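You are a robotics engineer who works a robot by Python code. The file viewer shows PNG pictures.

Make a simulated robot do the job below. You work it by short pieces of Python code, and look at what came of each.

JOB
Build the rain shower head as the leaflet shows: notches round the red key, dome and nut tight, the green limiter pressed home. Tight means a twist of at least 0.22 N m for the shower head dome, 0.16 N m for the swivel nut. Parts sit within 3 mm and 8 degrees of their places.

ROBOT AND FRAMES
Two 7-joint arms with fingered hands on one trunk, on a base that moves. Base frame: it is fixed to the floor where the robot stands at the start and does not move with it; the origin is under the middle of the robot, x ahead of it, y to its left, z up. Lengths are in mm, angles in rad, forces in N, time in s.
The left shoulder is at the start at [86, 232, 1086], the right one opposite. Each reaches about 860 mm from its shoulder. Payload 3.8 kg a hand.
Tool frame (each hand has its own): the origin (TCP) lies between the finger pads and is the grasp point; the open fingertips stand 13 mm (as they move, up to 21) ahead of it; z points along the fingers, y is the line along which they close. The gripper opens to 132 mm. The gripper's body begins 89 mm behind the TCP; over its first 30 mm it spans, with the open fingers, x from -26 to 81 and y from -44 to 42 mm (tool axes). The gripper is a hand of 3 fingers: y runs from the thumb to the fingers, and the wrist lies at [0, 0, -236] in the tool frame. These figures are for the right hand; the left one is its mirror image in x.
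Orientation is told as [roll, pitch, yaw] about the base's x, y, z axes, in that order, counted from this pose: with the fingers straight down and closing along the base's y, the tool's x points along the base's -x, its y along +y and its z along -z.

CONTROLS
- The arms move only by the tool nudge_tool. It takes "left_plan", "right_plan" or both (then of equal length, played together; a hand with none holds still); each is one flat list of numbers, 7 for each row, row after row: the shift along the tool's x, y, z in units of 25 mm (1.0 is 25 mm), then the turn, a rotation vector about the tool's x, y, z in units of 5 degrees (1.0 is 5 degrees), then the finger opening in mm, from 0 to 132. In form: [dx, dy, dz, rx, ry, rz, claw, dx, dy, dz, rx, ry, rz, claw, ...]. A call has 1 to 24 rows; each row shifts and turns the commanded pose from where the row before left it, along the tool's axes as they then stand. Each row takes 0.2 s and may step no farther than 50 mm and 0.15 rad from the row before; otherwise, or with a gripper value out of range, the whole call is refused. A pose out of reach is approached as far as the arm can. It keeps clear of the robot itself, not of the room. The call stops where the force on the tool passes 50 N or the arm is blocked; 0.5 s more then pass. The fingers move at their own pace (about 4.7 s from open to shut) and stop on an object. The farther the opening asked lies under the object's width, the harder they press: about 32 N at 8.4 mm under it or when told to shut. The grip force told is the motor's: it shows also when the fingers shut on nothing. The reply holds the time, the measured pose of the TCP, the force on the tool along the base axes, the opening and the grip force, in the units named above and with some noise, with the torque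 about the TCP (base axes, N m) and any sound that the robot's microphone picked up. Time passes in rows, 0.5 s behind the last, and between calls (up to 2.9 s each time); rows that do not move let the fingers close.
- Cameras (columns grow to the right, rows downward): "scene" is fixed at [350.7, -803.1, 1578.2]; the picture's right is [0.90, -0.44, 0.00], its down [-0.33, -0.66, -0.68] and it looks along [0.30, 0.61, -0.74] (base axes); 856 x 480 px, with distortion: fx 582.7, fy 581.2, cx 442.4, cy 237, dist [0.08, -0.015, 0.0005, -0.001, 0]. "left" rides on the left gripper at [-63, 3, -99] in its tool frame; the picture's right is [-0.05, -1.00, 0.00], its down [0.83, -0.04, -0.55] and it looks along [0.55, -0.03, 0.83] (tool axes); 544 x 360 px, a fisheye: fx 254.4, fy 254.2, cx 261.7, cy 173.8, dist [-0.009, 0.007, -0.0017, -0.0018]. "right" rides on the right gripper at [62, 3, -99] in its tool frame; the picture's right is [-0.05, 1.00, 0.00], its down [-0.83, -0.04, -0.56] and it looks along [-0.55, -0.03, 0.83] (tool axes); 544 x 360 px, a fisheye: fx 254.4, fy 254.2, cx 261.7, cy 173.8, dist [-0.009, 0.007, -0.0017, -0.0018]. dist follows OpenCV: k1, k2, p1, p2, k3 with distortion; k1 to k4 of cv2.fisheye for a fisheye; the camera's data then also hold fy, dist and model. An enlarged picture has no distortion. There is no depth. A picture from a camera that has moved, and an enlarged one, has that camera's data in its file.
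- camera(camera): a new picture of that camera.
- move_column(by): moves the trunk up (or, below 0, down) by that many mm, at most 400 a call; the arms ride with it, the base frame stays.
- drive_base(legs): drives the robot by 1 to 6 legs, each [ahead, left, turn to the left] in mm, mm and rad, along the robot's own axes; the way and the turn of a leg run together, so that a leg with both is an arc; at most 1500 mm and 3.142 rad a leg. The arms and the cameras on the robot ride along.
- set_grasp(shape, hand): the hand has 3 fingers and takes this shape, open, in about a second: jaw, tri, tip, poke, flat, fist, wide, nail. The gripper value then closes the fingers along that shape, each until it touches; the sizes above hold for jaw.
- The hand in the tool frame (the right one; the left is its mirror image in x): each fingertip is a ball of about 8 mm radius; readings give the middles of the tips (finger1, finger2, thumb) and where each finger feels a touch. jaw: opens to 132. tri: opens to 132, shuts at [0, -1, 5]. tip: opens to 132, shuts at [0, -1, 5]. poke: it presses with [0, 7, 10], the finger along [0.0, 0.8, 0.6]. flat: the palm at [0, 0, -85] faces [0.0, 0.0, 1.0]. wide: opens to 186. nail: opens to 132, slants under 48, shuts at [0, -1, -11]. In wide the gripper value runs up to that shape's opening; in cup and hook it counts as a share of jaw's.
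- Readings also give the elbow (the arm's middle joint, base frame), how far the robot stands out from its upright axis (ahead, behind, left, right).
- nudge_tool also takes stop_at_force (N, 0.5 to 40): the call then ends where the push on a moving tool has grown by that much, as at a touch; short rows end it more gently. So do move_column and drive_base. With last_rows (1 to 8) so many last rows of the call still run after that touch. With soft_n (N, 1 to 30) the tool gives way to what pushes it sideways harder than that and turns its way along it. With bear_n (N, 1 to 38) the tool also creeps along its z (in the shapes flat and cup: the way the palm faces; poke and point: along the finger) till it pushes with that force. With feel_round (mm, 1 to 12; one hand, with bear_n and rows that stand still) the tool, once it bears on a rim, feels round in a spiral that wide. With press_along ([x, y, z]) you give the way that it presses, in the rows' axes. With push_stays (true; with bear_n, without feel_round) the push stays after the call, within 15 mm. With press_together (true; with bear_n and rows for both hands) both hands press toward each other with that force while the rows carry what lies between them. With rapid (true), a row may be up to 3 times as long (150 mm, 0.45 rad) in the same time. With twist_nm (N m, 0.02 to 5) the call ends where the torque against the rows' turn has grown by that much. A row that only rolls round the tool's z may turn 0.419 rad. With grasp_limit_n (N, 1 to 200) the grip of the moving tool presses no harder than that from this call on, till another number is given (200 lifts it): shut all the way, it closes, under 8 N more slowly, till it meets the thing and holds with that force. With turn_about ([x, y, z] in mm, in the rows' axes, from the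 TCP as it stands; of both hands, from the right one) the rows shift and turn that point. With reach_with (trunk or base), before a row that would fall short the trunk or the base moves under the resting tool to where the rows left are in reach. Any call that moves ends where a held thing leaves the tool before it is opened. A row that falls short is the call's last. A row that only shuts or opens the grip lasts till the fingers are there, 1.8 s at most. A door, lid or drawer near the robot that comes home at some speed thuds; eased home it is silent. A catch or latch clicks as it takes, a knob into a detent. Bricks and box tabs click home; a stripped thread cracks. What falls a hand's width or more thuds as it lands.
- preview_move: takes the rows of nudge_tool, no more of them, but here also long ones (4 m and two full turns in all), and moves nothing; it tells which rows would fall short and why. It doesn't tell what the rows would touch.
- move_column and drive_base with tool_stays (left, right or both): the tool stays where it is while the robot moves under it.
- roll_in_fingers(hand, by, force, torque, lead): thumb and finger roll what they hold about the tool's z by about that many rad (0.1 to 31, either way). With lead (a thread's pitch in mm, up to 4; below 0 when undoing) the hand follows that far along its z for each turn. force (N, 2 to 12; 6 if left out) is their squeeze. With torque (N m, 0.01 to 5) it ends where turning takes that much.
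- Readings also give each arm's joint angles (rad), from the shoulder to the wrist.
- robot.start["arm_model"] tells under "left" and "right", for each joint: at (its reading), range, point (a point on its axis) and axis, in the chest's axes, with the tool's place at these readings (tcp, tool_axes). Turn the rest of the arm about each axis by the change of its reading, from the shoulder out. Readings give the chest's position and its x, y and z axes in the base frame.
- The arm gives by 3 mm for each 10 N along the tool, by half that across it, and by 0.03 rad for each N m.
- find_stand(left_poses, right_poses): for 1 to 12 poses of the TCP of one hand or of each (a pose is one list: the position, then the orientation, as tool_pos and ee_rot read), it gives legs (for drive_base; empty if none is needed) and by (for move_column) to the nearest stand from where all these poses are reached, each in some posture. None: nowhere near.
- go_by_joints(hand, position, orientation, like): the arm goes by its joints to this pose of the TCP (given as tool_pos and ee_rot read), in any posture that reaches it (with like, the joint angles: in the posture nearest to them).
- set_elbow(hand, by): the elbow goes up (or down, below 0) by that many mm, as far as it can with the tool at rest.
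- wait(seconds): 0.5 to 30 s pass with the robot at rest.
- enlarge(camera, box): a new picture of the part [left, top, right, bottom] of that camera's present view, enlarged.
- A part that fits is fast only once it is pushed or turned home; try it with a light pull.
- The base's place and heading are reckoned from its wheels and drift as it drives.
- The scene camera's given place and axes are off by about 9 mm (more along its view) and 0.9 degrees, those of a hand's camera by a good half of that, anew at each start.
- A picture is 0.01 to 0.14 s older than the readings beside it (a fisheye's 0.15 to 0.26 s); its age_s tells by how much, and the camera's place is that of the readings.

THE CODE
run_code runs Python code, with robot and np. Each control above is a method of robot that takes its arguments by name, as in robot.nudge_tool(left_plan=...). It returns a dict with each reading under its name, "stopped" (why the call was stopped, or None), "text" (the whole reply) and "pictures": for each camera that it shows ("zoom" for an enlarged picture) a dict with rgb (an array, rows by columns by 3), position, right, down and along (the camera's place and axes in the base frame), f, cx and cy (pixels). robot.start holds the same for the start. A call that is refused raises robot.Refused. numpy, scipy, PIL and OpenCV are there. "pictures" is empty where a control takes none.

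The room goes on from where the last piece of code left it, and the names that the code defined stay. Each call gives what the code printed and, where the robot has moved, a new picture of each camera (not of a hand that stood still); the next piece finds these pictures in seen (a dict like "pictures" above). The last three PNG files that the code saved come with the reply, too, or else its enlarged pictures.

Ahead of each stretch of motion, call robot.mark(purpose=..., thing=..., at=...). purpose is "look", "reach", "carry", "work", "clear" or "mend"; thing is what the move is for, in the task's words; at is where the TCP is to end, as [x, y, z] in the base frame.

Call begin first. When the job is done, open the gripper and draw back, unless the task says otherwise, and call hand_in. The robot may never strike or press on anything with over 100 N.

Request:
begin()

```text
The code runs in /workdir/runs/start0.
t: 0.0
left_tool_pos: [439.3, -13.5, 1036.7]
left_ee_rot: [0.001, -0.001, 0.002]
left_ft_force: [-0.1, -0.5, 0.2]
left_torque: [0.01, -0.01, 0.02]
left_gripper_width: 131.8
left_gripper_force: 0.0
left_shape: jaw
left_fingertips: [[-11.9, 74.2, 4.7], [11.9, 73.5, 5.5], [-0.1, -75.8, 3.9]]
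left_joint angles: [2.585, 0.782, -1.539, 1.634, -0.997, 1.55, -0.202]
left_elbow: [356.3, 274.4, 1261.2]
right_tool_pos: [354.5, -450.9, 1035.8]
right_ee_rot: [-0.001, 0.001, 0.0]
right_ft_force: [-0.2, 0.1, 0.2]
right_torque: [-0.01, -0.04, 0.01]
right_gripper_width: 131.5
right_gripper_force: 0.1
right_shape: jaw
right_fingertips: [[12.9, 74.0, 5.1], [-12.1, 73.8, 5.4], [0.2, -75.2, 5.0]]
right_joint angles: [-0.161, 1.775, 1.176, 1.857, 1.934, -2.011, -1.07]
right_elbow: [108.8, -553.8, 1135.5]
trunk travel left (down, up): [-369.0, 113.0]
robot x, y, heading: [-3.7, -2.3, -0.001]
stands out: [527.0, 280.0, 334.0, 622.0]
chest position: [42.7, -0.3, 1068.3]
chest axes: [[0.888, 0.0, -0.4598], [0.0, 1.0, 0.0], [0.4598, 0.0, 0.888]]
at 0 s; pictures: scene, right, left
```

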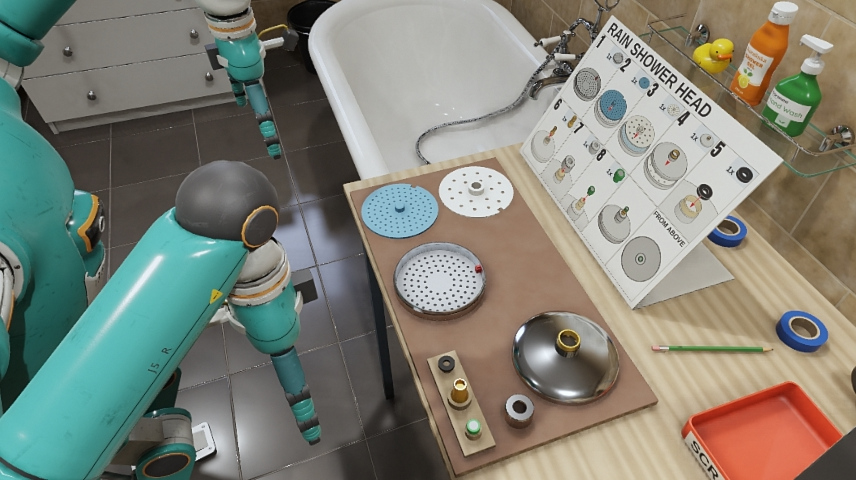

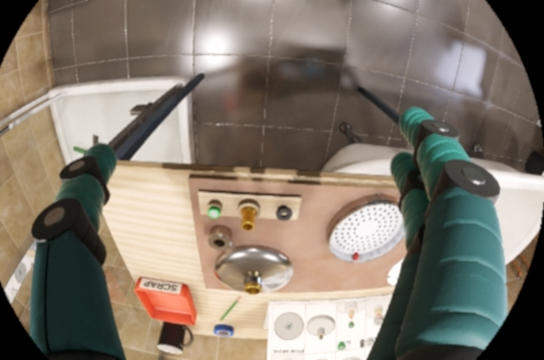

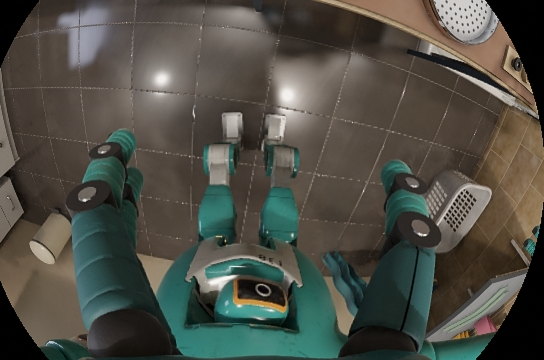

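```python
from PIL import Image
import json
def save(p,name):
    Image.fromarray(p['rgb']).save(name)
print(robot.start.keys())
for k,v in robot.start['pictures'].items():
    print(k,{a:b for a,b in v.items() if a!='rgb'})
print(robot.start['arm_model'])
r=robot.enlarge(camera='scene',box=[510,10,790,310]); save(r['pictures']['zoom'],'a.png'); print(r['pictures']['zoom']['rgb'].shape); print(r['text'])
r=robot.enlarge(camera='scene',box=[350,150,530,330]); save(r['pictures']['zoom'],'b.png')
r=robot.enlarge(camera='scene',box=[410,290,640,470]); save(r['pictures']['zoom'],'c.png')
print({a:b for a,b in r['pictures']['zoom'].items() if a!='rgb'})
```

```text
dict_keys(['stopped', 'text', 't', 'left_tool_pos', 'left_ee_rot', 'left_ft_force', 'left_torque', 'left_gripper_width', 'left_gripper_force', 'left_shape', 'left_fingertips', 'left_joint angles', 'left_elbow', 'right_tool_pos', 'right_ee_rot', 'right_ft_force', 'right_torque', 'right_gripper_width', 'right_gripper_force', 'right_shape', 'right_fingertips', 'right_joint angles', 'right_elbow', 'trunk travel left (down, up)', 'robot x, y, heading', 'stands out', 'chest position', 'chest axes', 'pictures', 'arm_model'])
scene {'position': array([ 350.7, -803.1, 1578.2]), 'right': array([ 0.8961, -0.4438,  0.    ]), 'down': array([-0.327 , -0.6604, -0.676 ]), 'along': array([ 0.3   ,  0.6058, -0.7369]), 'f': 582.7, 'cx': 442.4, 'cy': 237.0, 'fy': 581.2, 'dist': array([ 0.08  , -0.015 ,  0.0005, -0.001 ,  0.    ]), 'model': 'radial', 'age_s': 0.073}
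right {'position': array([ 291.4, -445.6, 1135. ]), 'right': array([ 5.220e-02,  9.986e-01, -2.000e-04]), 'down': array([ 0.8305, -0.0434,  0.5555]), 'along': array([ 0.5546, -0.0291, -0.8316]), 'f': 254.4, 'cx': 261.7, 'cy': 173.8, 'fy': 254.2, 'dist': array([-0.009 ,  0.007 , -0.0017, -0.0018]), 'model': 'fisheye', 'age_s': 0.215}
left {'position': array([ 502.6,   -7.5, 1135.3]), 'right': array([ 5.360e-02, -9.986e-01,  2.000e-04]), 'down': array([-0.8314, -0.0444,  0.5539]), 'along': array([-0.553 , -0.0298, -0.8325]), 'f': 254.4, 'cx': 261.7, 'cy': 173.8, 'fy': 254.2, 'dist': array([-0.009 ,  0.007 , -0.0017, -0.0018]), 'model': 'fisheye', 'age_s': 0.177}
{'left': {'at': [2.58466, 0.78226, -1.53973, 1.63433, -0.99588, 1.5502, -0.20211], 'range': [[-1.15192, 2.96706], [-0.40143, 2.56563], [-2.56563, 2.56563], [0.03491, 2.51327], [-2.86234, 2.86234], [-2.00713, 2.00713], [-3.00197, 3.00197]], 'point': [[20.0, 173.9, 0.0], [30.8, 231.8, 36.0], [76.1, 253.1, 118.8], [188.2, 274.3, 315.7], [220.4, 185.8, 348.4], [258.6, -12.4, 363.6], [283.9, -12.4, 314.8]], 'axis': [[0.0, -0.9553, -0.2955], [-0.8489, -0.1562, 0.505], [-0.4683, -0.2208, -0.8555], [0.8561, 0.1262, -0.5012], [-0.1884, 0.9792, -0.0753], [0.8694, 0.202, 0.4509], [-0.4605, 0.0006, 0.8877]], 'slides': [False, False, False, False, False, False, False], 'tcp': [367.4, -12.5, 153.8], 'tool_axes': [[-0.8877, -0.0013, -0.4605], [-0.0009, 1.0, -0.0012], [0.4605, -0.0006, -0.8877]]}, 'right': {'at': [-0.16074, 1.77448, 1.17635, 1.85668, 1.93313, -2.0101, -1.06954], 'range': [[-1.15192, 2.96706], [-0.40143, 2.56563], [-2.56563, 2.56563], [0.03491, 2.51327], [-2.86234, 2.86234], [-2.00713, 2.00713], [-3.00197, 3.00197]], 'point': [[20.0, -173.9, 0.0], [16.7, -242.8, 0.3], [15.3, -337.5, 19.9], [27.4, -553.6, 90.5], [79.8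, -538.6, 174.0], [182.9, -450.7, 324.3], [208.2, -450.7, 275.5]], 'axis': [[0.0, -0.9553, 0.2955], [-0.9871, 0.0473, 0.1528], [-0.0154, -0.979, 0.2035], [-0.8502, 0.1199, 0.5127], [0.5093, 0.4345, 0.7429], [0.4264, -0.8772, 0.2208], [0.46, 0.0001, -0.8879]], 'slides': [False, False, False, False, False, False, False], 'tcp': [291.6, -450.6, 114.5], 'tool_axes': [[-0.8879, 0.0004, -0.46], [0.0003, 1.0, 0.0003], [0.46, 0.0001, -0.8879]]}}
(479, 856, 3)
1.61 times; it has an f, cx and cy of its own
{'position': array([ 350.7, -803.1, 1578.2]), 'right': array([ 0.8961, -0.4438,  0.    ]), 'down': array([-0.327 , -0.6604, -0.676 ]), 'along': array([ 0.3   ,  0.6058, -0.7369]), 'f': 1569.0, 'cx': 207.7, 'cy': -141.9, 'age_s': 0.073}
at 0 s; pictures: a.png, b.png, c.png
```

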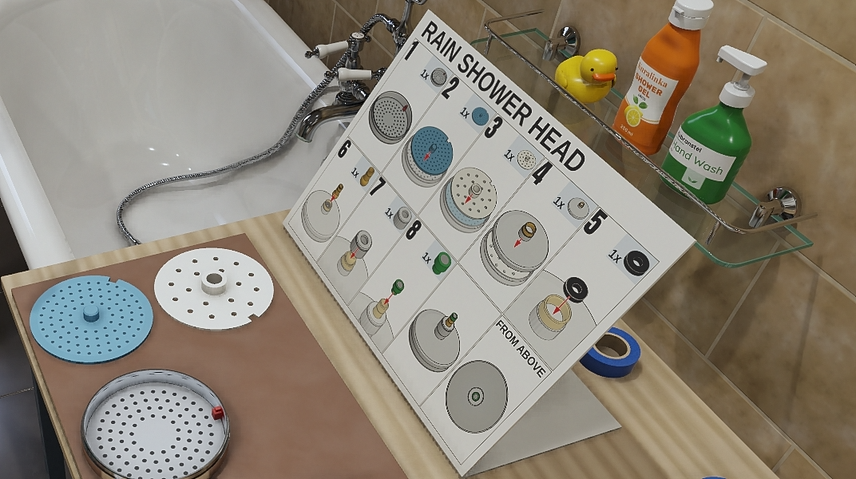

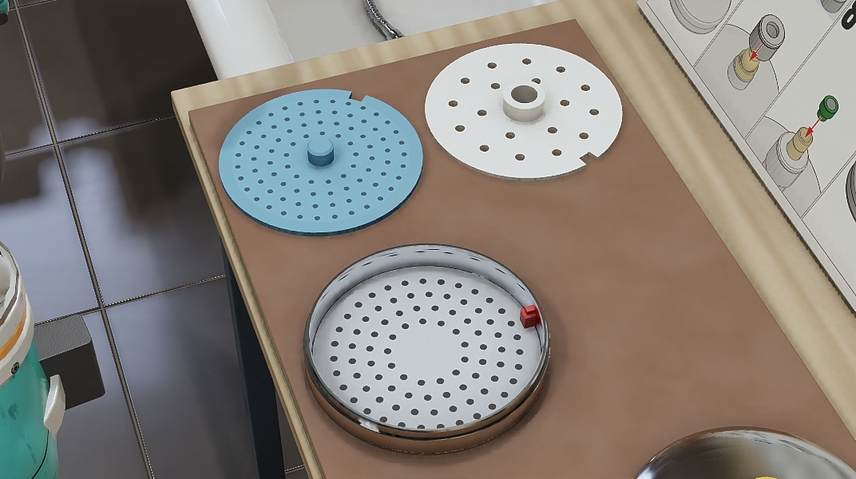

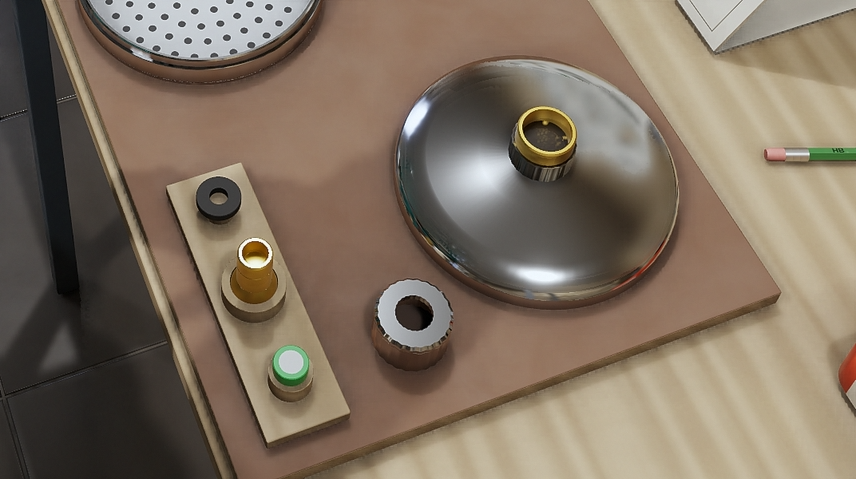

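```python
import cv2
def Z(cam,box,name=None):
    r=robot.enlarge(camera=cam,box=box); p=r['pictures']['zoom']
    if name: save(p,name)
    return p
a=Z('scene',[555,35,695,160],'a.png')
b=Z('scene',[630,110,780,235],'b.png')
c=Z('scene',[515,100,665,260],'c.png')
```

```text
at 0 s; pictures: a.png, b.png, c.png
```

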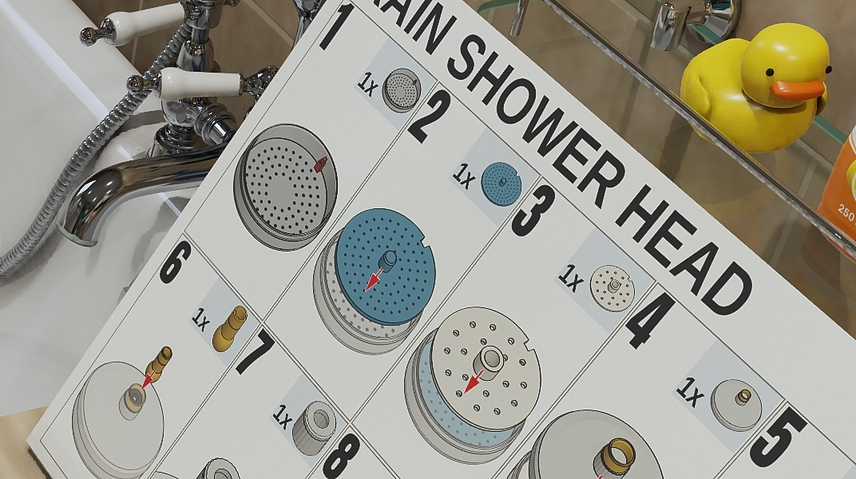

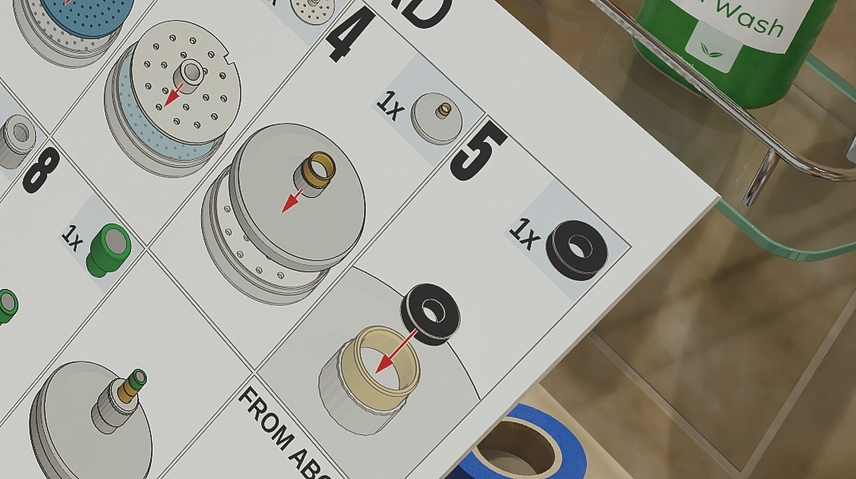

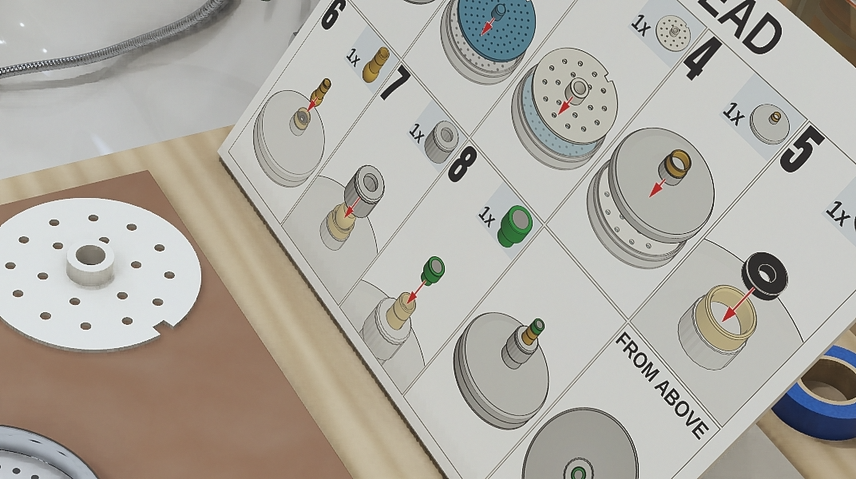

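```python
a=Z('scene',[415,345,545,445],'a.png')
b=Z('right',[190,185,310,300],'b.png')
c=Z('right',[315,185,420,290],'c.png')
for p in (a,b,c): print({k:v for k,v in p.items() if k!='rgb'},p['rgb'].shape)
```

```text
{'position': array([ 350.7, -803.1, 1578.2]), 'right': array([ 0.8961, -0.4438,  0.    ]), 'down': array([-0.327 , -0.6604, -0.676 ]), 'along': array([ 0.3   ,  0.6058, -0.7369]), 'f': 2830.9, 'cx': 246.2, 'cy': -523.5, 'age_s': 0.073} (479, 856, 3)
{'position': array([ 291.4, -445.6, 1135. ]), 'right': array([ 5.220e-02,  9.986e-01, -2.000e-04]), 'down': array([ 0.8305, -0.0434,  0.5555]), 'along': array([ 0.5546, -0.0291, -0.8316]), 'f': 1029.5, 'cx': 327.3, 'cy': -39.5, 'age_s': 0.215} (544, 544, 3)
{'position': array([ 291.4, -445.6, 1135. ]), 'right': array([ 5.220e-02,  9.986e-01, -2.000e-04]), 'down': array([ 0.8305, -0.0434,  0.5555]), 'along': array([ 0.5546, -0.0291, -0.8316]), 'f': 943.9, 'cx': -201.1, 'cy': -22.8, 'age_s': 0.215} (544, 544, 3)
at 0 s; pictures: a.png, b.png, c.png
```

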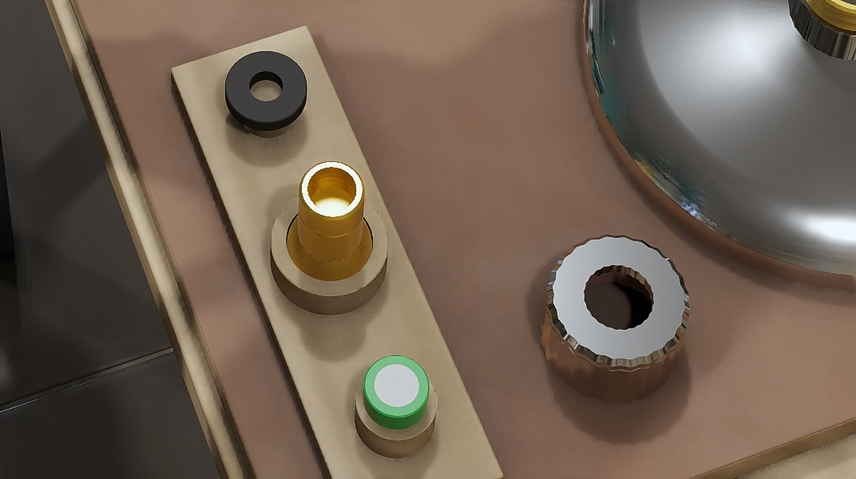

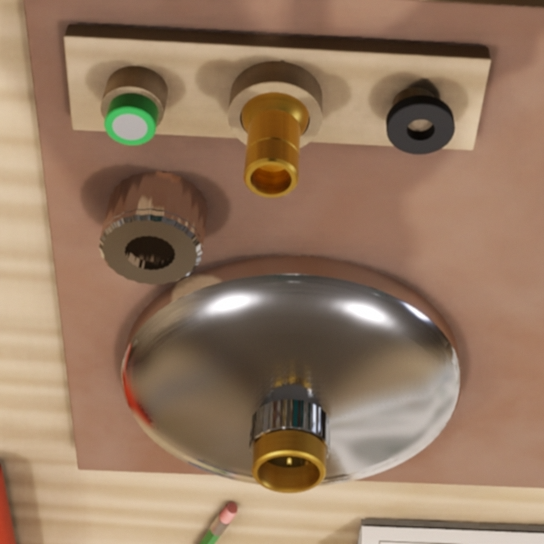

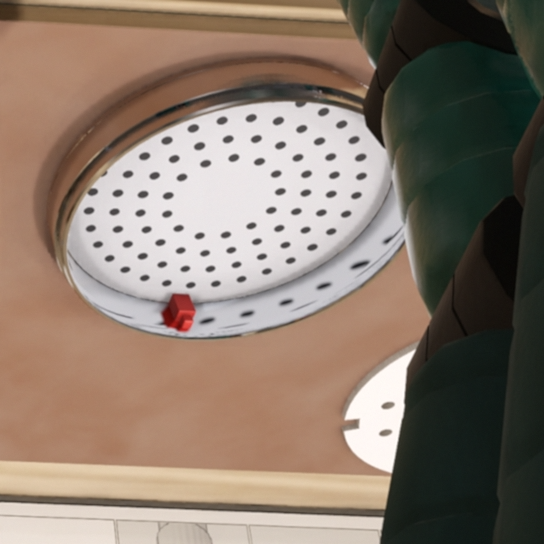

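```python
from scipy.spatial.transform import Rotation as Rot
from scipy.optimize import least_squares
np.set_printoptions(precision=2,suppress=True,linewidth=160)
def axes(p):
    R=np.array([p['right'],p['down'],p['along']]).T
    u,s,vt=np.linalg.svd(R); return u@vt
def rayc(p,u,v):
    K=np.array([[p['f'],0,p['cx']],[0,p.get('fy',p['f']),p['cy']],[0,0,1.]])
    pt=np.array([[[u,v]]],float)
    m=p.get('model')
    if m=='fisheye': x,y=cv2.fisheye.undistortPoints(pt,K,np.array(p['dist'],float))[0,0]
    elif m=='radial': x,y=cv2.undistortPoints(pt,K,np.array(p['dist'],float))[0,0]
    else: x,y=(u-p['cx'])/p['f'],(v-p['cy'])/p['f']
    d=np.array([x,y,1.]); return d/np.linalg.norm(d)
def ray(p,u,v): return np.array(p['position'],float),axes(p)@rayc(p,u,v)
def tri(*obs):
    A=np.zeros((3,3));b=np.zeros(3);rs=[ray(*o) for o in obs]
    for o,d in rs:
        M=np.eye(3)-np.outer(d,d);A+=M;b+=M@o
    X=np.linalg.solve(A,b)
    return X,[np.linalg.norm(np.cross(X-o,d)) for o,d in rs]
def onz(p,u,v,z):
    o,d=ray(p,u,v); return o+d*(z-o[2])/d[2]
def proj(p,X):
    X=np.atleast_2d(X); c=(X-p['position'])@axes(p)
    K=np.array([[p['f'],0,p['cx']],[0,p.get('fy',p['f']),p['cy']],[0,0,1.]])
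    m=p.get('model')
    if m=='fisheye': return cv2.fisheye.projectPoints(c[None],np.zeros(3),np.zeros(3),K,np.array(p['dist'],float))[0].reshape(-1,2)
    if m=='radial': return cv2.projectPoints(c,np.zeros(3),np.zeros(3),K,np.array(p['dist'],float))[0].reshape(-1,2)
    return c[:,:2]/c[:,2:]*p['f']+[p['cx'],p['cy']]
S_small,R_small,R_face=a,b,c
for n,s,r_ in [('seal',(265.5,86),(421,129)),('ball',(331,188),(271,177)),('lim',(396,385),(129,126)),('nut',(619,297),(150,252)),('rackA',(172,68),(490,58)),('rackB',(306,26),(474,150))]:
    print(n,tri((a,*s),(b,*r_)))
l=Z('left',[420,0,544,100],'a.png')
L0=l
S_face=Z('scene',[385,235,500,325],'b.png')
S_pl=Z('scene',[352,158,522,248],'c.png')
```

```text
seal (array([ 543.13, -427.68,  864.06]), [np.float64(2.7416531132659947), np.float64(2.7416531132658077)])
ball (array([ 537.25, -478.38,  891.28]), [np.float64(1.788266348102611), np.float64(1.7882663481026564)])
lim (array([ 531.44, -527.5 ,  870.87]), [np.float64(1.2089856416032088), np.float64(1.2089856416032048)])
nut (array([ 597.89, -530.84,  868.62]), [np.float64(1.77344031482379), np.float64(1.7734403148237687)])
rackA (array([ 525.38, -401.82,  848.03]), [np.float64(2.6436431741244464), np.float64(2.6436431741244113)])
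rackB (array([ 566.67, -407.39,  850.93]), [np.float64(3.387345843834964), np.float64(3.3873458438351522)])
at 0 s; pictures: a.png, b.png, c.png
```

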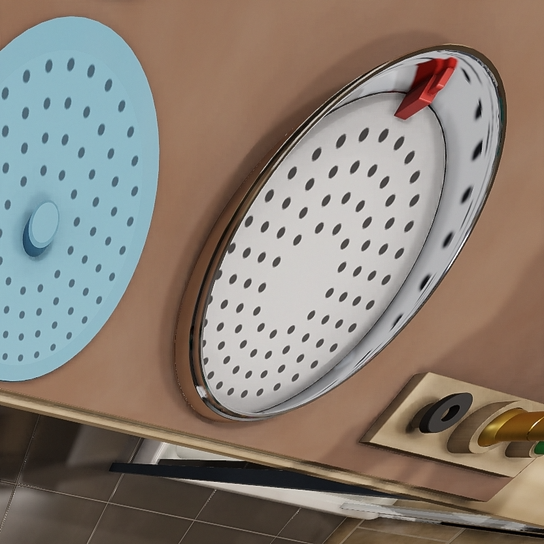

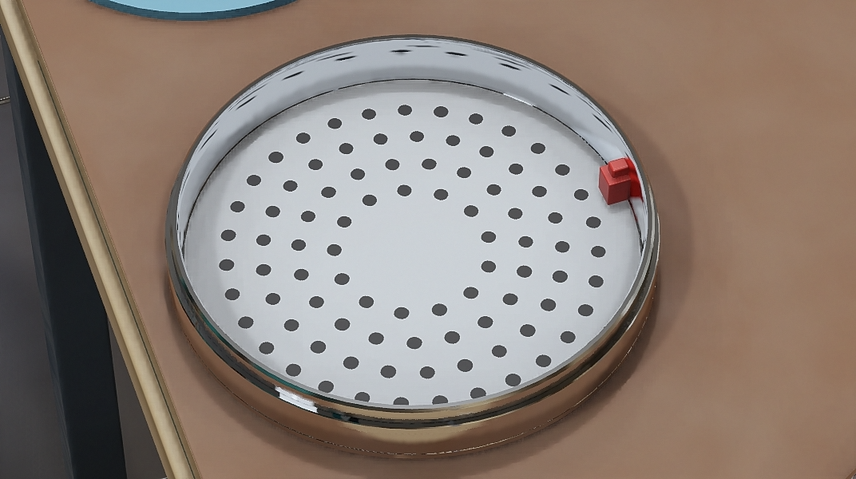

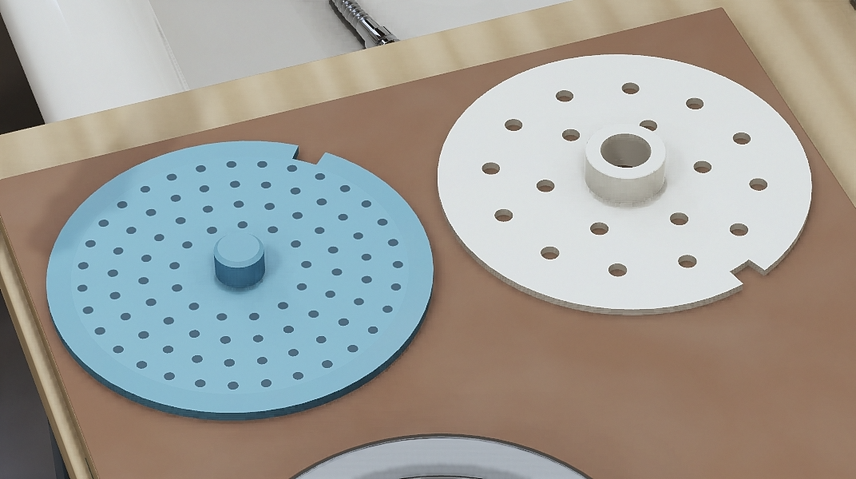

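```python
def info(p): print({k:v for k,v in p.items() if k!='rgb'},p['rgb'].shape)
info(L0)
L1=Z('left',[395,0,495,40],'a.png'); info(L1)
L2=Z('left',[490,35,544,95],'b.png'); info(L2)
R1=Z('right',[170,160,420,330],'c.png'); info(R1)
```

```text
{'position': array([ 502.6,   -7.5, 1135.3]), 'right': array([ 0.05, -1.  ,  0.  ]), 'down': array([-0.83, -0.04,  0.55]), 'along': array([-0.55, -0.03, -0.83]), 'f': 302.8, 'cx': -105.5, 'cy': 649.2, 'age_s': 0.177} (544, 544, 3)
{'position': array([ 502.6,   -7.5, 1135.3]), 'right': array([ 0.05, -1.  ,  0.  ]), 'down': array([-0.83, -0.04,  0.55]), 'along': array([-0.55, -0.03, -0.83]), 'f': 364.3, 'cx': -237.3, 'cy': 781.0, 'age_s': 0.177} (544, 544, 3)
{'position': array([ 502.6,   -7.5, 1135.3]), 'right': array([ 0.05, -1.  ,  0.  ]), 'down': array([-0.83, -0.04,  0.55]), 'along': array([-0.55, -0.03, -0.83]), 'f': 323.1, 'cx': -149.1, 'cy': 692.7, 'age_s': 0.177} (544, 544, 3)
{'position': array([ 291.4, -445.6, 1135. ]), 'right': array([ 0.05,  1.  , -0.  ]), 'down': array([ 0.83, -0.04,  0.56]), 'along': array([ 0.55, -0.03, -0.83]), 'f': 419.4, 'cx': 184.0, 'cy': 107.4, 'age_s': 0.215} (544, 544, 3)
at 0 s; pictures: a.png, b.png, c.png
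```

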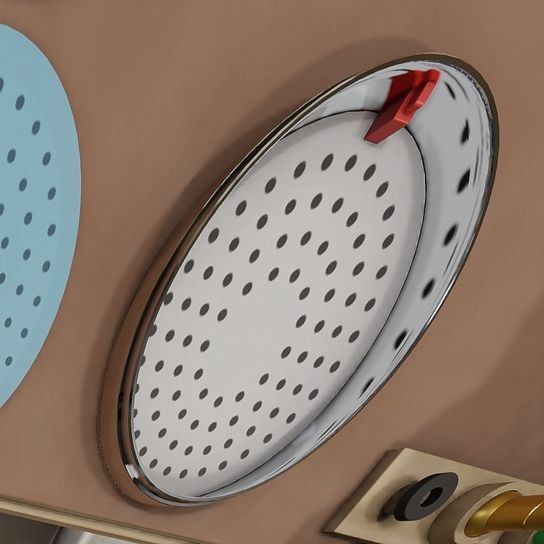

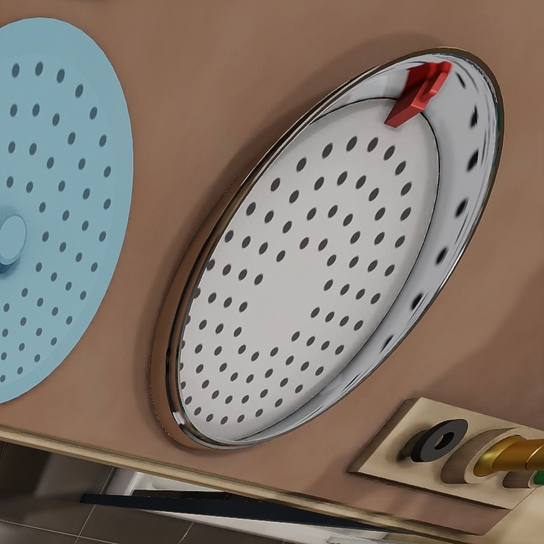

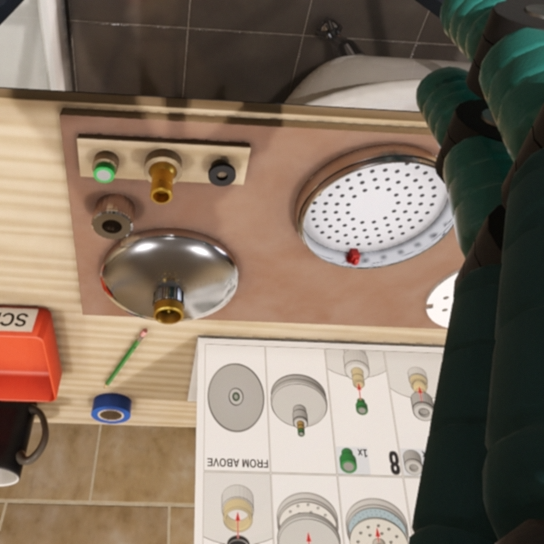

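```python
from scipy import ndimage as ndi
def dots(p,amin=15,amax=400,k=31,rel=0.72,mask=None):
    g=cv2.cvtColor(p['rgb'],cv2.COLOR_RGB2GRAY).astype(np.float32)
    g=cv2.GaussianBlur(g,(0,0),0.7)
    bg=cv2.medianBlur(g.astype(np.uint8),k).astype(np.float32)
    m=(g<bg*rel)
    if mask is not None: m&=mask
    lab,n=ndi.label(m); out=[]
    for i,sl in enumerate(ndi.find_objects(lab)):
        mm=lab[sl]==i+1; A=mm.sum()
        if not amin<=A<=amax: continue
        ys,xs=np.nonzero(mm); C=np.cov(xs,ys); ev=np.linalg.eigvalsh(C)
        if ev[0]<=0 or ev[1]/ev[0]>9: continue
        if A/(4*np.pi*np.sqrt(ev[0]*ev[1]))<0.88: continue
        big=ndi.binary_dilation(lab==i+1,iterations=2)
        ys,xs=np.nonzero(big); w=np.clip(bg[ys,xs]-g[ys,xs],0,None)
        out.append(((xs*w).sum()/w.sum(),(ys*w).sum()/w.sum(),A,bg[ys,xs].mean()))
    return np.array(out)
def show(p,name,pts=None,curves=(),scale=1,crop=None,lab=False):
    im=p['rgb']; ox=oy=0
    if crop: ox,oy=crop[0],crop[1]; im=im[crop[1]:crop[3],crop[0]:crop[2]]
    im=cv2.resize(im,None,fx=scale,fy=scale,interpolation=cv2.INTER_CUBIC).copy()
    T=lambda q:((np.array(q)[...,:2]-[ox,oy]+0.5)*scale-0.5)
    if pts is not None:
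        for i,q in enumerate(T(pts)):
            cv2.drawMarker(im,(int(round(q[0])),int(round(q[1]))),(255,0,255),cv2.MARKER_CROSS,7,1)
            if lab: cv2.putText(im,str(i),(int(q[0])+4,int(q[1])-3),0,0.35,(0,0,255),1)
    for cu in curves:
        for q in T(cu):
            if np.all(np.abs(q)<5000): cv2.circle(im,(int(round(q[0]*16)),int(round(q[1]*16))),12,(0,255,255),-1,cv2.LINE_AA,4)
    Image.fromarray(im).save(name)
for p,n in ((S_face,'a.png'),(R_face,'b.png'),(L0,'c.png')):
    d=dots(p); d=d[d[:,3]>150]; p['dots']=d; print(len(d)); show(p,n,d,scale=1.5,lab=True)
print(tri((S_face,411,251),(R_face,223,198)),tri((S_face,411,251),(L0,301,285)),tri((R_face,223,198),(L0,301,285)))
print(tri((S_pl,239,248),(L0,44,224)))
print(tri((S_small,265.5,86),(L0,451,413)),tri((R_small,421,129),(L0,451,413)))
```

```text
88
87
149
(array([ 600.92, -284.62,  850.73]), [np.float64(4.276162076476148), np.float64(4.2761620764760835)]) (array([ 607.31, -275.25,  830.37]), [np.float64(0.807417771679162), np.float64(0.8074177716791154)]) (array([ 610.11, -272.65,  838.9 ]), [np.float64(5.289604600090893), np.float64(5.289604600091044)])
(array([618.08, -91.45, 841.33]), [np.float64(1.400016440646297), np.float64(1.4000164406464133)])
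(array([ 546.06, -422.3 ,  848.66]), [np.float64(0.4839950456281698), np.float64(0.4839950456281638)]) (array([ 549.96, -423.17,  852.63]), [np.float64(5.088994651919949), np.float64(5.088994651919936)])
at 0 s; pictures: a.png, b.png, c.png
```

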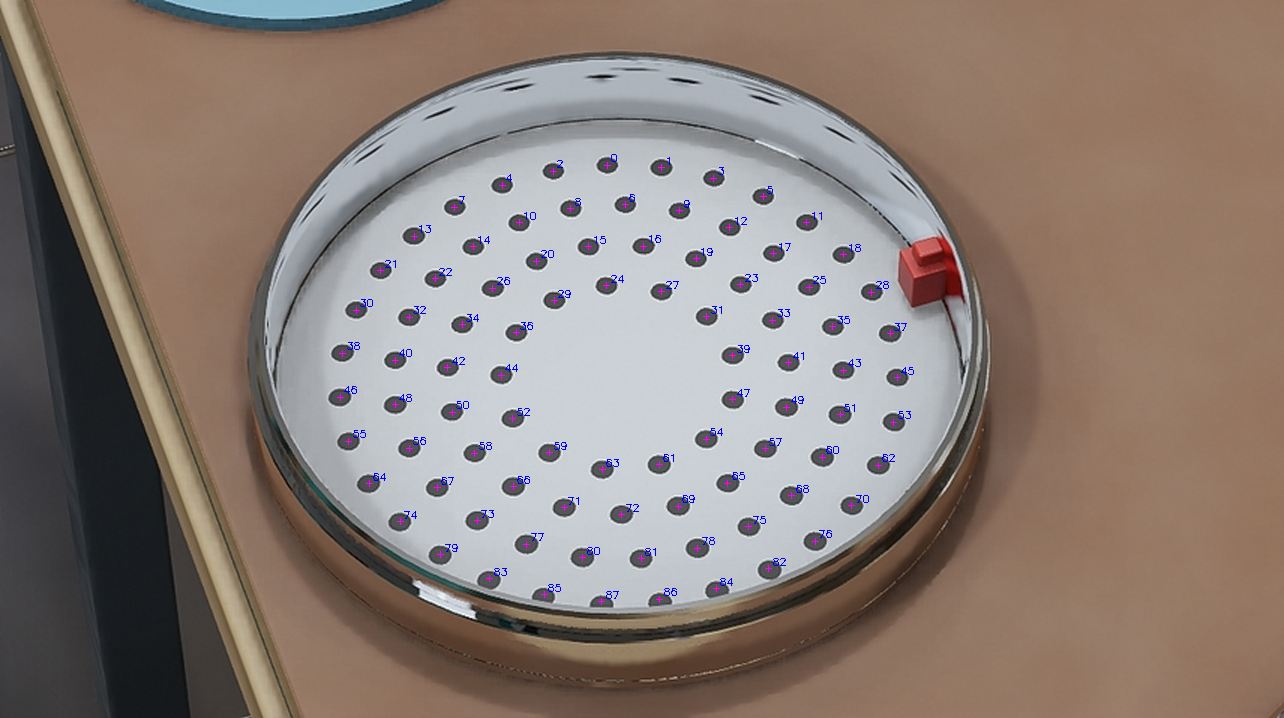

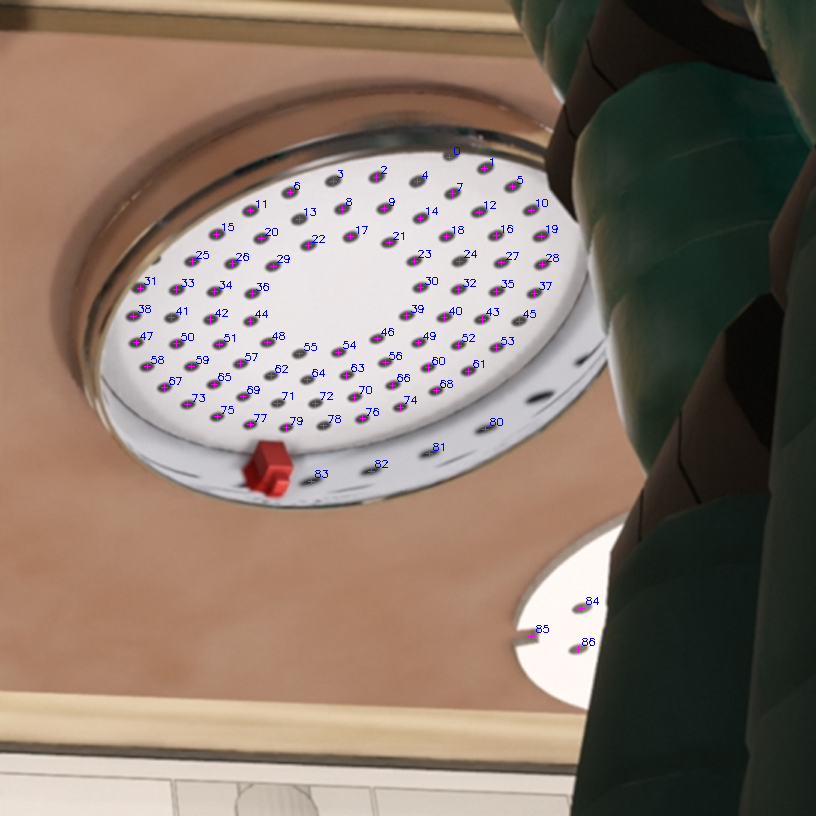

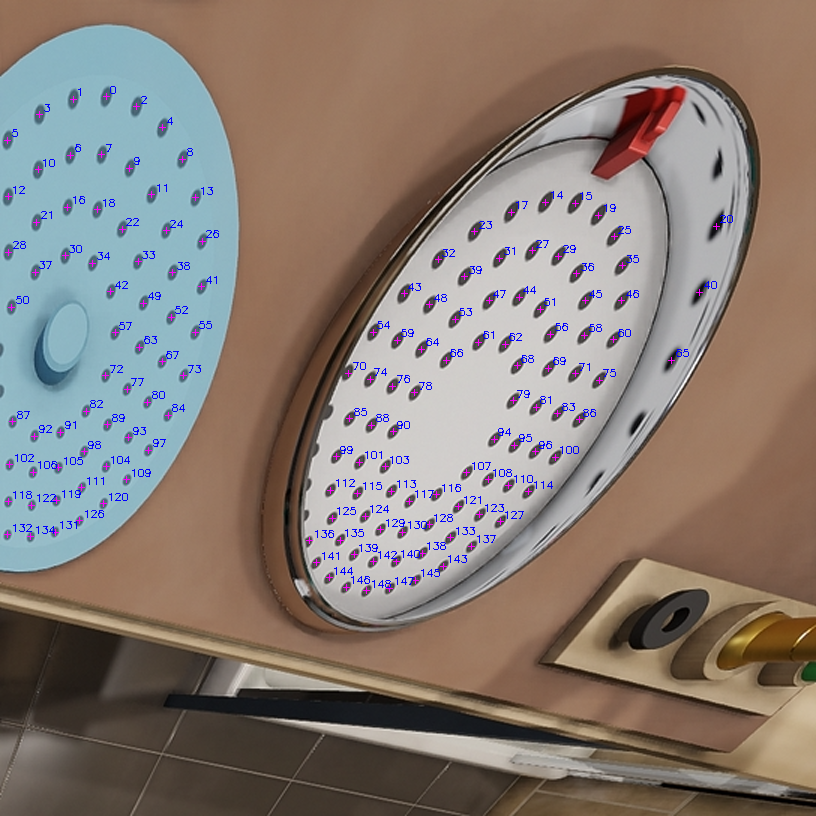

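```python
d=S_face['dots']; d=np.delete(d,[83,84,85,86,87],0)
P=np.array([onz(S_face,u,v,838) for u,v in d[:,:2]])
c0=onz(S_face,411,251,838); rr=np.linalg.norm((P-c0)[:,:2],axis=1); an=np.arctan2(*(P-c0)[:,1::-1].T)
NN=[13,19,25,31]
for lo,hi,n in zip([15,25,35,44],[25,35,44,55],NN):
    m=(rr>lo)&(rr<hi); z=np.exp(1j*n*an[m]).mean(); print(n,m.sum(),rr[m].mean(),rr[m].std(),abs(z),np.degrees(np.angle(z)/n))
print(c0)
S_blue=Z('scene',[355,175,445,245],'a.png'); S_white=Z('scene',[432,160,520,222],'b.png')
d=dots(S_blue,rel=0.8); c1=onz(S_pl,239,270,838)
P=np.array([onz(S_blue,u,v,838) for u,v in d[:,:2]]);rr=np.linalg.norm((P-c1)[:,:2],axis=1); an=np.arctan2(*(P-c1)[:,1::-1].T)
S_blue['dots']=d
for lo,hi,n in zip([15,25,35,44],[25,35,44,55],NN):
    m=(rr>lo)&(rr<hi); z=np.exp(1j*n*an[m]).mean(); print(n,m.sum(),rr[m].mean(),rr[m].std(),abs(z),np.degrees(np.angle(z)/n))
print(c1)
S_dome=Z('scene',[505,305,630,410],'c.png'); info(S_dome); info(S_blue)
```

```text
13 13 23.6700744433063 0.25816166208298746 0.9899923017744965 -13.249398879605323
19 19 34.519756396729115 0.26557838948805146 0.9892041205968046 -1.5924258775870648
code7:7: RuntimeWarning: Mean of empty slice.
  m=(rr>lo)&(rr<hi); z=np.exp(1j*n*an[m]).mean(); print(n,m.sum(),rr[m].mean(),rr[m].std(),abs(z),np.degrees(np.angle(z)/n))
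numpy/_core/_methods.py:144: RuntimeWarning: invalid value encountered in scalar divide
  ret = ret.dtype.type(ret / rcount)
numpy/_core/_methods.py:222: RuntimeWarning: Degrees of freedom <= 0 for slice
  ret = _var(a, axis=axis, dtype=dtype, out=out, ddof=ddof,
numpy/_core/_methods.py:180: RuntimeWarning: invalid value encountered in divide
  arrmean = um.true_divide(arrmean, div, out=arrmean,
numpy/_core/_methods.py:214: RuntimeWarning: invalid value encountered in scalar divide
  ret = ret.dtype.type(ret / rcount)
25 0 nan nan nan nan
31 25 45.36432941777002 0.2615753025762021 0.004157847345308092 -3.544093008037044
[ 603.85 -280.82  838.  ]
13 13 23.69583939948422 0.30139490502769956 0.9855602173844509 9.038900150469022
19 18 34.52328678974327 0.27795089521495286 0.9866164524032716 -8.452009536515659
25 1 35.01796852318895 0.0 1.0 -3.148527721384645
31 25 45.40683656846156 0.3060711879595788 0.00559604224503919 0.0872513740810167
[613.31 -99.08 838.  ]
{'position': array([ 350.7, -803.1, 1578.2]), 'right': array([ 0.9 , -0.44,  0.  ]), 'down': array([-0.33, -0.66, -0.68]), 'along': array([ 0.3 ,  0.61, -0.74]), 'f': 2671.2, 'cx': -141.2, 'cy': -309.6, 'age_s': 0.073} (479, 856, 3)
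{'position': array([ 350.7, -803.1, 1578.2]), 'right': array([ 0.9 , -0.44,  0.  ]), 'down': array([-0.33, -0.66, -0.68]), 'along': array([ 0.3 ,  0.61, -0.74]), 'f': 3982.1, 'cx': 717.1, 'cy': 424.4, 'age_s': 0.073, 'dots': array([[796.5 ,  36.98, 314.  , 221.21],
       [414.32,  89.92,  98.  , 173.94],
       [456.09,  89.82,  97.  , 173.77],
       [765.79,  95.78, 324.  , 221.67],
       [372.87,  95.69,  99.  , 174.61],
       [496.49,  95.3 , 103.  , 173.83],
       [534.4 , 106.35,  99.  , 173.83],
       [333.55, 107.16, 102.  , 174.91],
       [839.72, 119.36, 337.  , 220.54],
       [419.18, 116.75, 104.  , 175.  ],
       [461.23, 117.77, 100.  , 175.  ],
       [568.32, 122.61, 105.  , 173.87],
       [377.64, 122.85, 102.  , 175.01],
       [297.69, 123.54,  94.  , 175.53],
       [501.14, 125.83, 105.  , 175.  ],
       [338.95, 135.65, 105.  , 175.9 ],
       [536.62, 140.61, 107.  , 174.08],
       [597.19, 143.33, 102.  , 173.93],
       [266.55, 144.53, 107.  , 168.2 ],
       [424.26, 143.79, 104.  , 175.  ],
       [466.11, 146.71, 103.  , 175.  ],
       [382.45, 150.44, 109.  , 175.99],
       [305.36, 154.99, 104.  , 176.  ],
       [783.07, 159.3 , 341.  , 222.01],
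       [503.84, 159.05, 107.  , 175.  ],
       [565.57, 161.32,  96.  , 175.  ],
       [345.49, 166.  , 104.  , 175.97],
       [619.02, 168.04, 101.  , 173.95],
       [241.32, 169.51, 107.  , 173.78],
       [429.42, 171.63, 107.  , 173.77],
       [470.44, 178.23, 105.  , 172.76],
       [278.68, 179.15, 103.  , 176.  ],
       [387.98, 179.02, 105.  , 174.34],
       [533.78, 179.29,  97.  , 175.  ],
       [586.08, 186.65,  97.  , 174.52],
       [316.52, 188.97, 103.  , 176.  ],
       [633.43, 195.71, 112.  , 173.98],
       [223.44, 197.22, 109.  , 176.65],
       [501.65, 197.6 , 109.  , 173.56],
       [354.51, 198.84, 104.  , 174.88],
       [552.07, 205.68, 105.  , 175.  ],
       [844.45, 210.15, 324.  , 214.8 ],
       [261.03, 207.  , 102.  , 176.57],
       [597.26, 215.41, 104.  , 174.97],
       [299.09, 216.98, 101.  , 176.  ],
       [515.86, 225.33, 109.  , 175.65],
       [639.81, 225.4 , 108.  , 174.4 ],
       [213.56, 227.  , 111.  , 176.13],
       [337.34, 226.97, 105.  , 175.65],
       [557.28, 235.57, 111.  , 175.  ],
       [253.69, 237.08, 112.  , 176.  ],
       [597.61, 245.77, 114.  , 175.  ],
       [295.27, 247.32, 108.  , 176.  ],
       [509.74, 255.5 , 106.  , 174.82],
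       [637.23, 255.76, 105.  , 174.93],
       [340.67, 257.1 , 114.  , 175.55],
       [212.46, 257.4 , 106.  , 176.  ],
       [548.28, 265.56, 103.  , 175.01],
       [256.67, 267.48, 116.  , 176.36],
       [587.03, 275.66, 106.  , 175.  ],
       [305.47, 276.46, 115.  , 176.  ],
       [484.27, 281.07, 111.  , 171.99],
       [363.58, 282.1 , 113.  , 175.55],
       [625.94, 285.77, 102.  , 175.  ],
       [220.12, 287.17, 119.  , 176.86],
       [525.64, 292.42, 114.  , 175.  ],
       [271.04, 295.81, 113.  , 176.93],
       [445.13, 295.84, 113.  , 172.8 ],
       [401.37, 296.25, 113.  , 175.75],
       [329.36, 301.49, 116.  , 176.  ],
       [566.25, 303.31, 118.  , 175.  ],
       [491.66, 313.28, 115.  , 174.17],
       [606.14, 314.04, 105.  , 175.  ],
       [236.29, 315.35, 117.  , 176.95],
       [364.18, 319.21, 121.  , 176.17],
       [295.37, 320.73, 116.  , 176.48],
       [450.49, 325.55, 110.  , 175.28],
       [535.99, 326.98, 104.  , 175.57],
       [406.25, 327.41, 121.  , 176.  ],
       [578.71, 339.22, 115.  , 175.  ],
       [260.96, 340.34, 119.  , 176.86],
       [328.47, 340.38, 116.  , 177.  ],
       [498.28, 344.74, 112.  , 175.7 ],
       [368.01, 353.26, 121.  , 177.  ],
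       [456.02, 355.47, 111.  , 176.  ],
       [411.57, 358.43, 119.  , 177.  ],
       [544.15, 360.17, 125.  , 175.86],
       [292.8 , 361.12, 116.  , 176.85],
       [504.59, 376.01, 120.  , 175.86],
       [330.26, 376.6 , 120.  , 176.85],
       [372.19, 386.17, 118.  , 176.81],
       [461.51, 386.03, 120.  , 176.01],
       [416.62, 389.23, 123.  , 176.68]])} (479, 856, 3)
at 0 s; pictures: a.png, b.png, c.png
```

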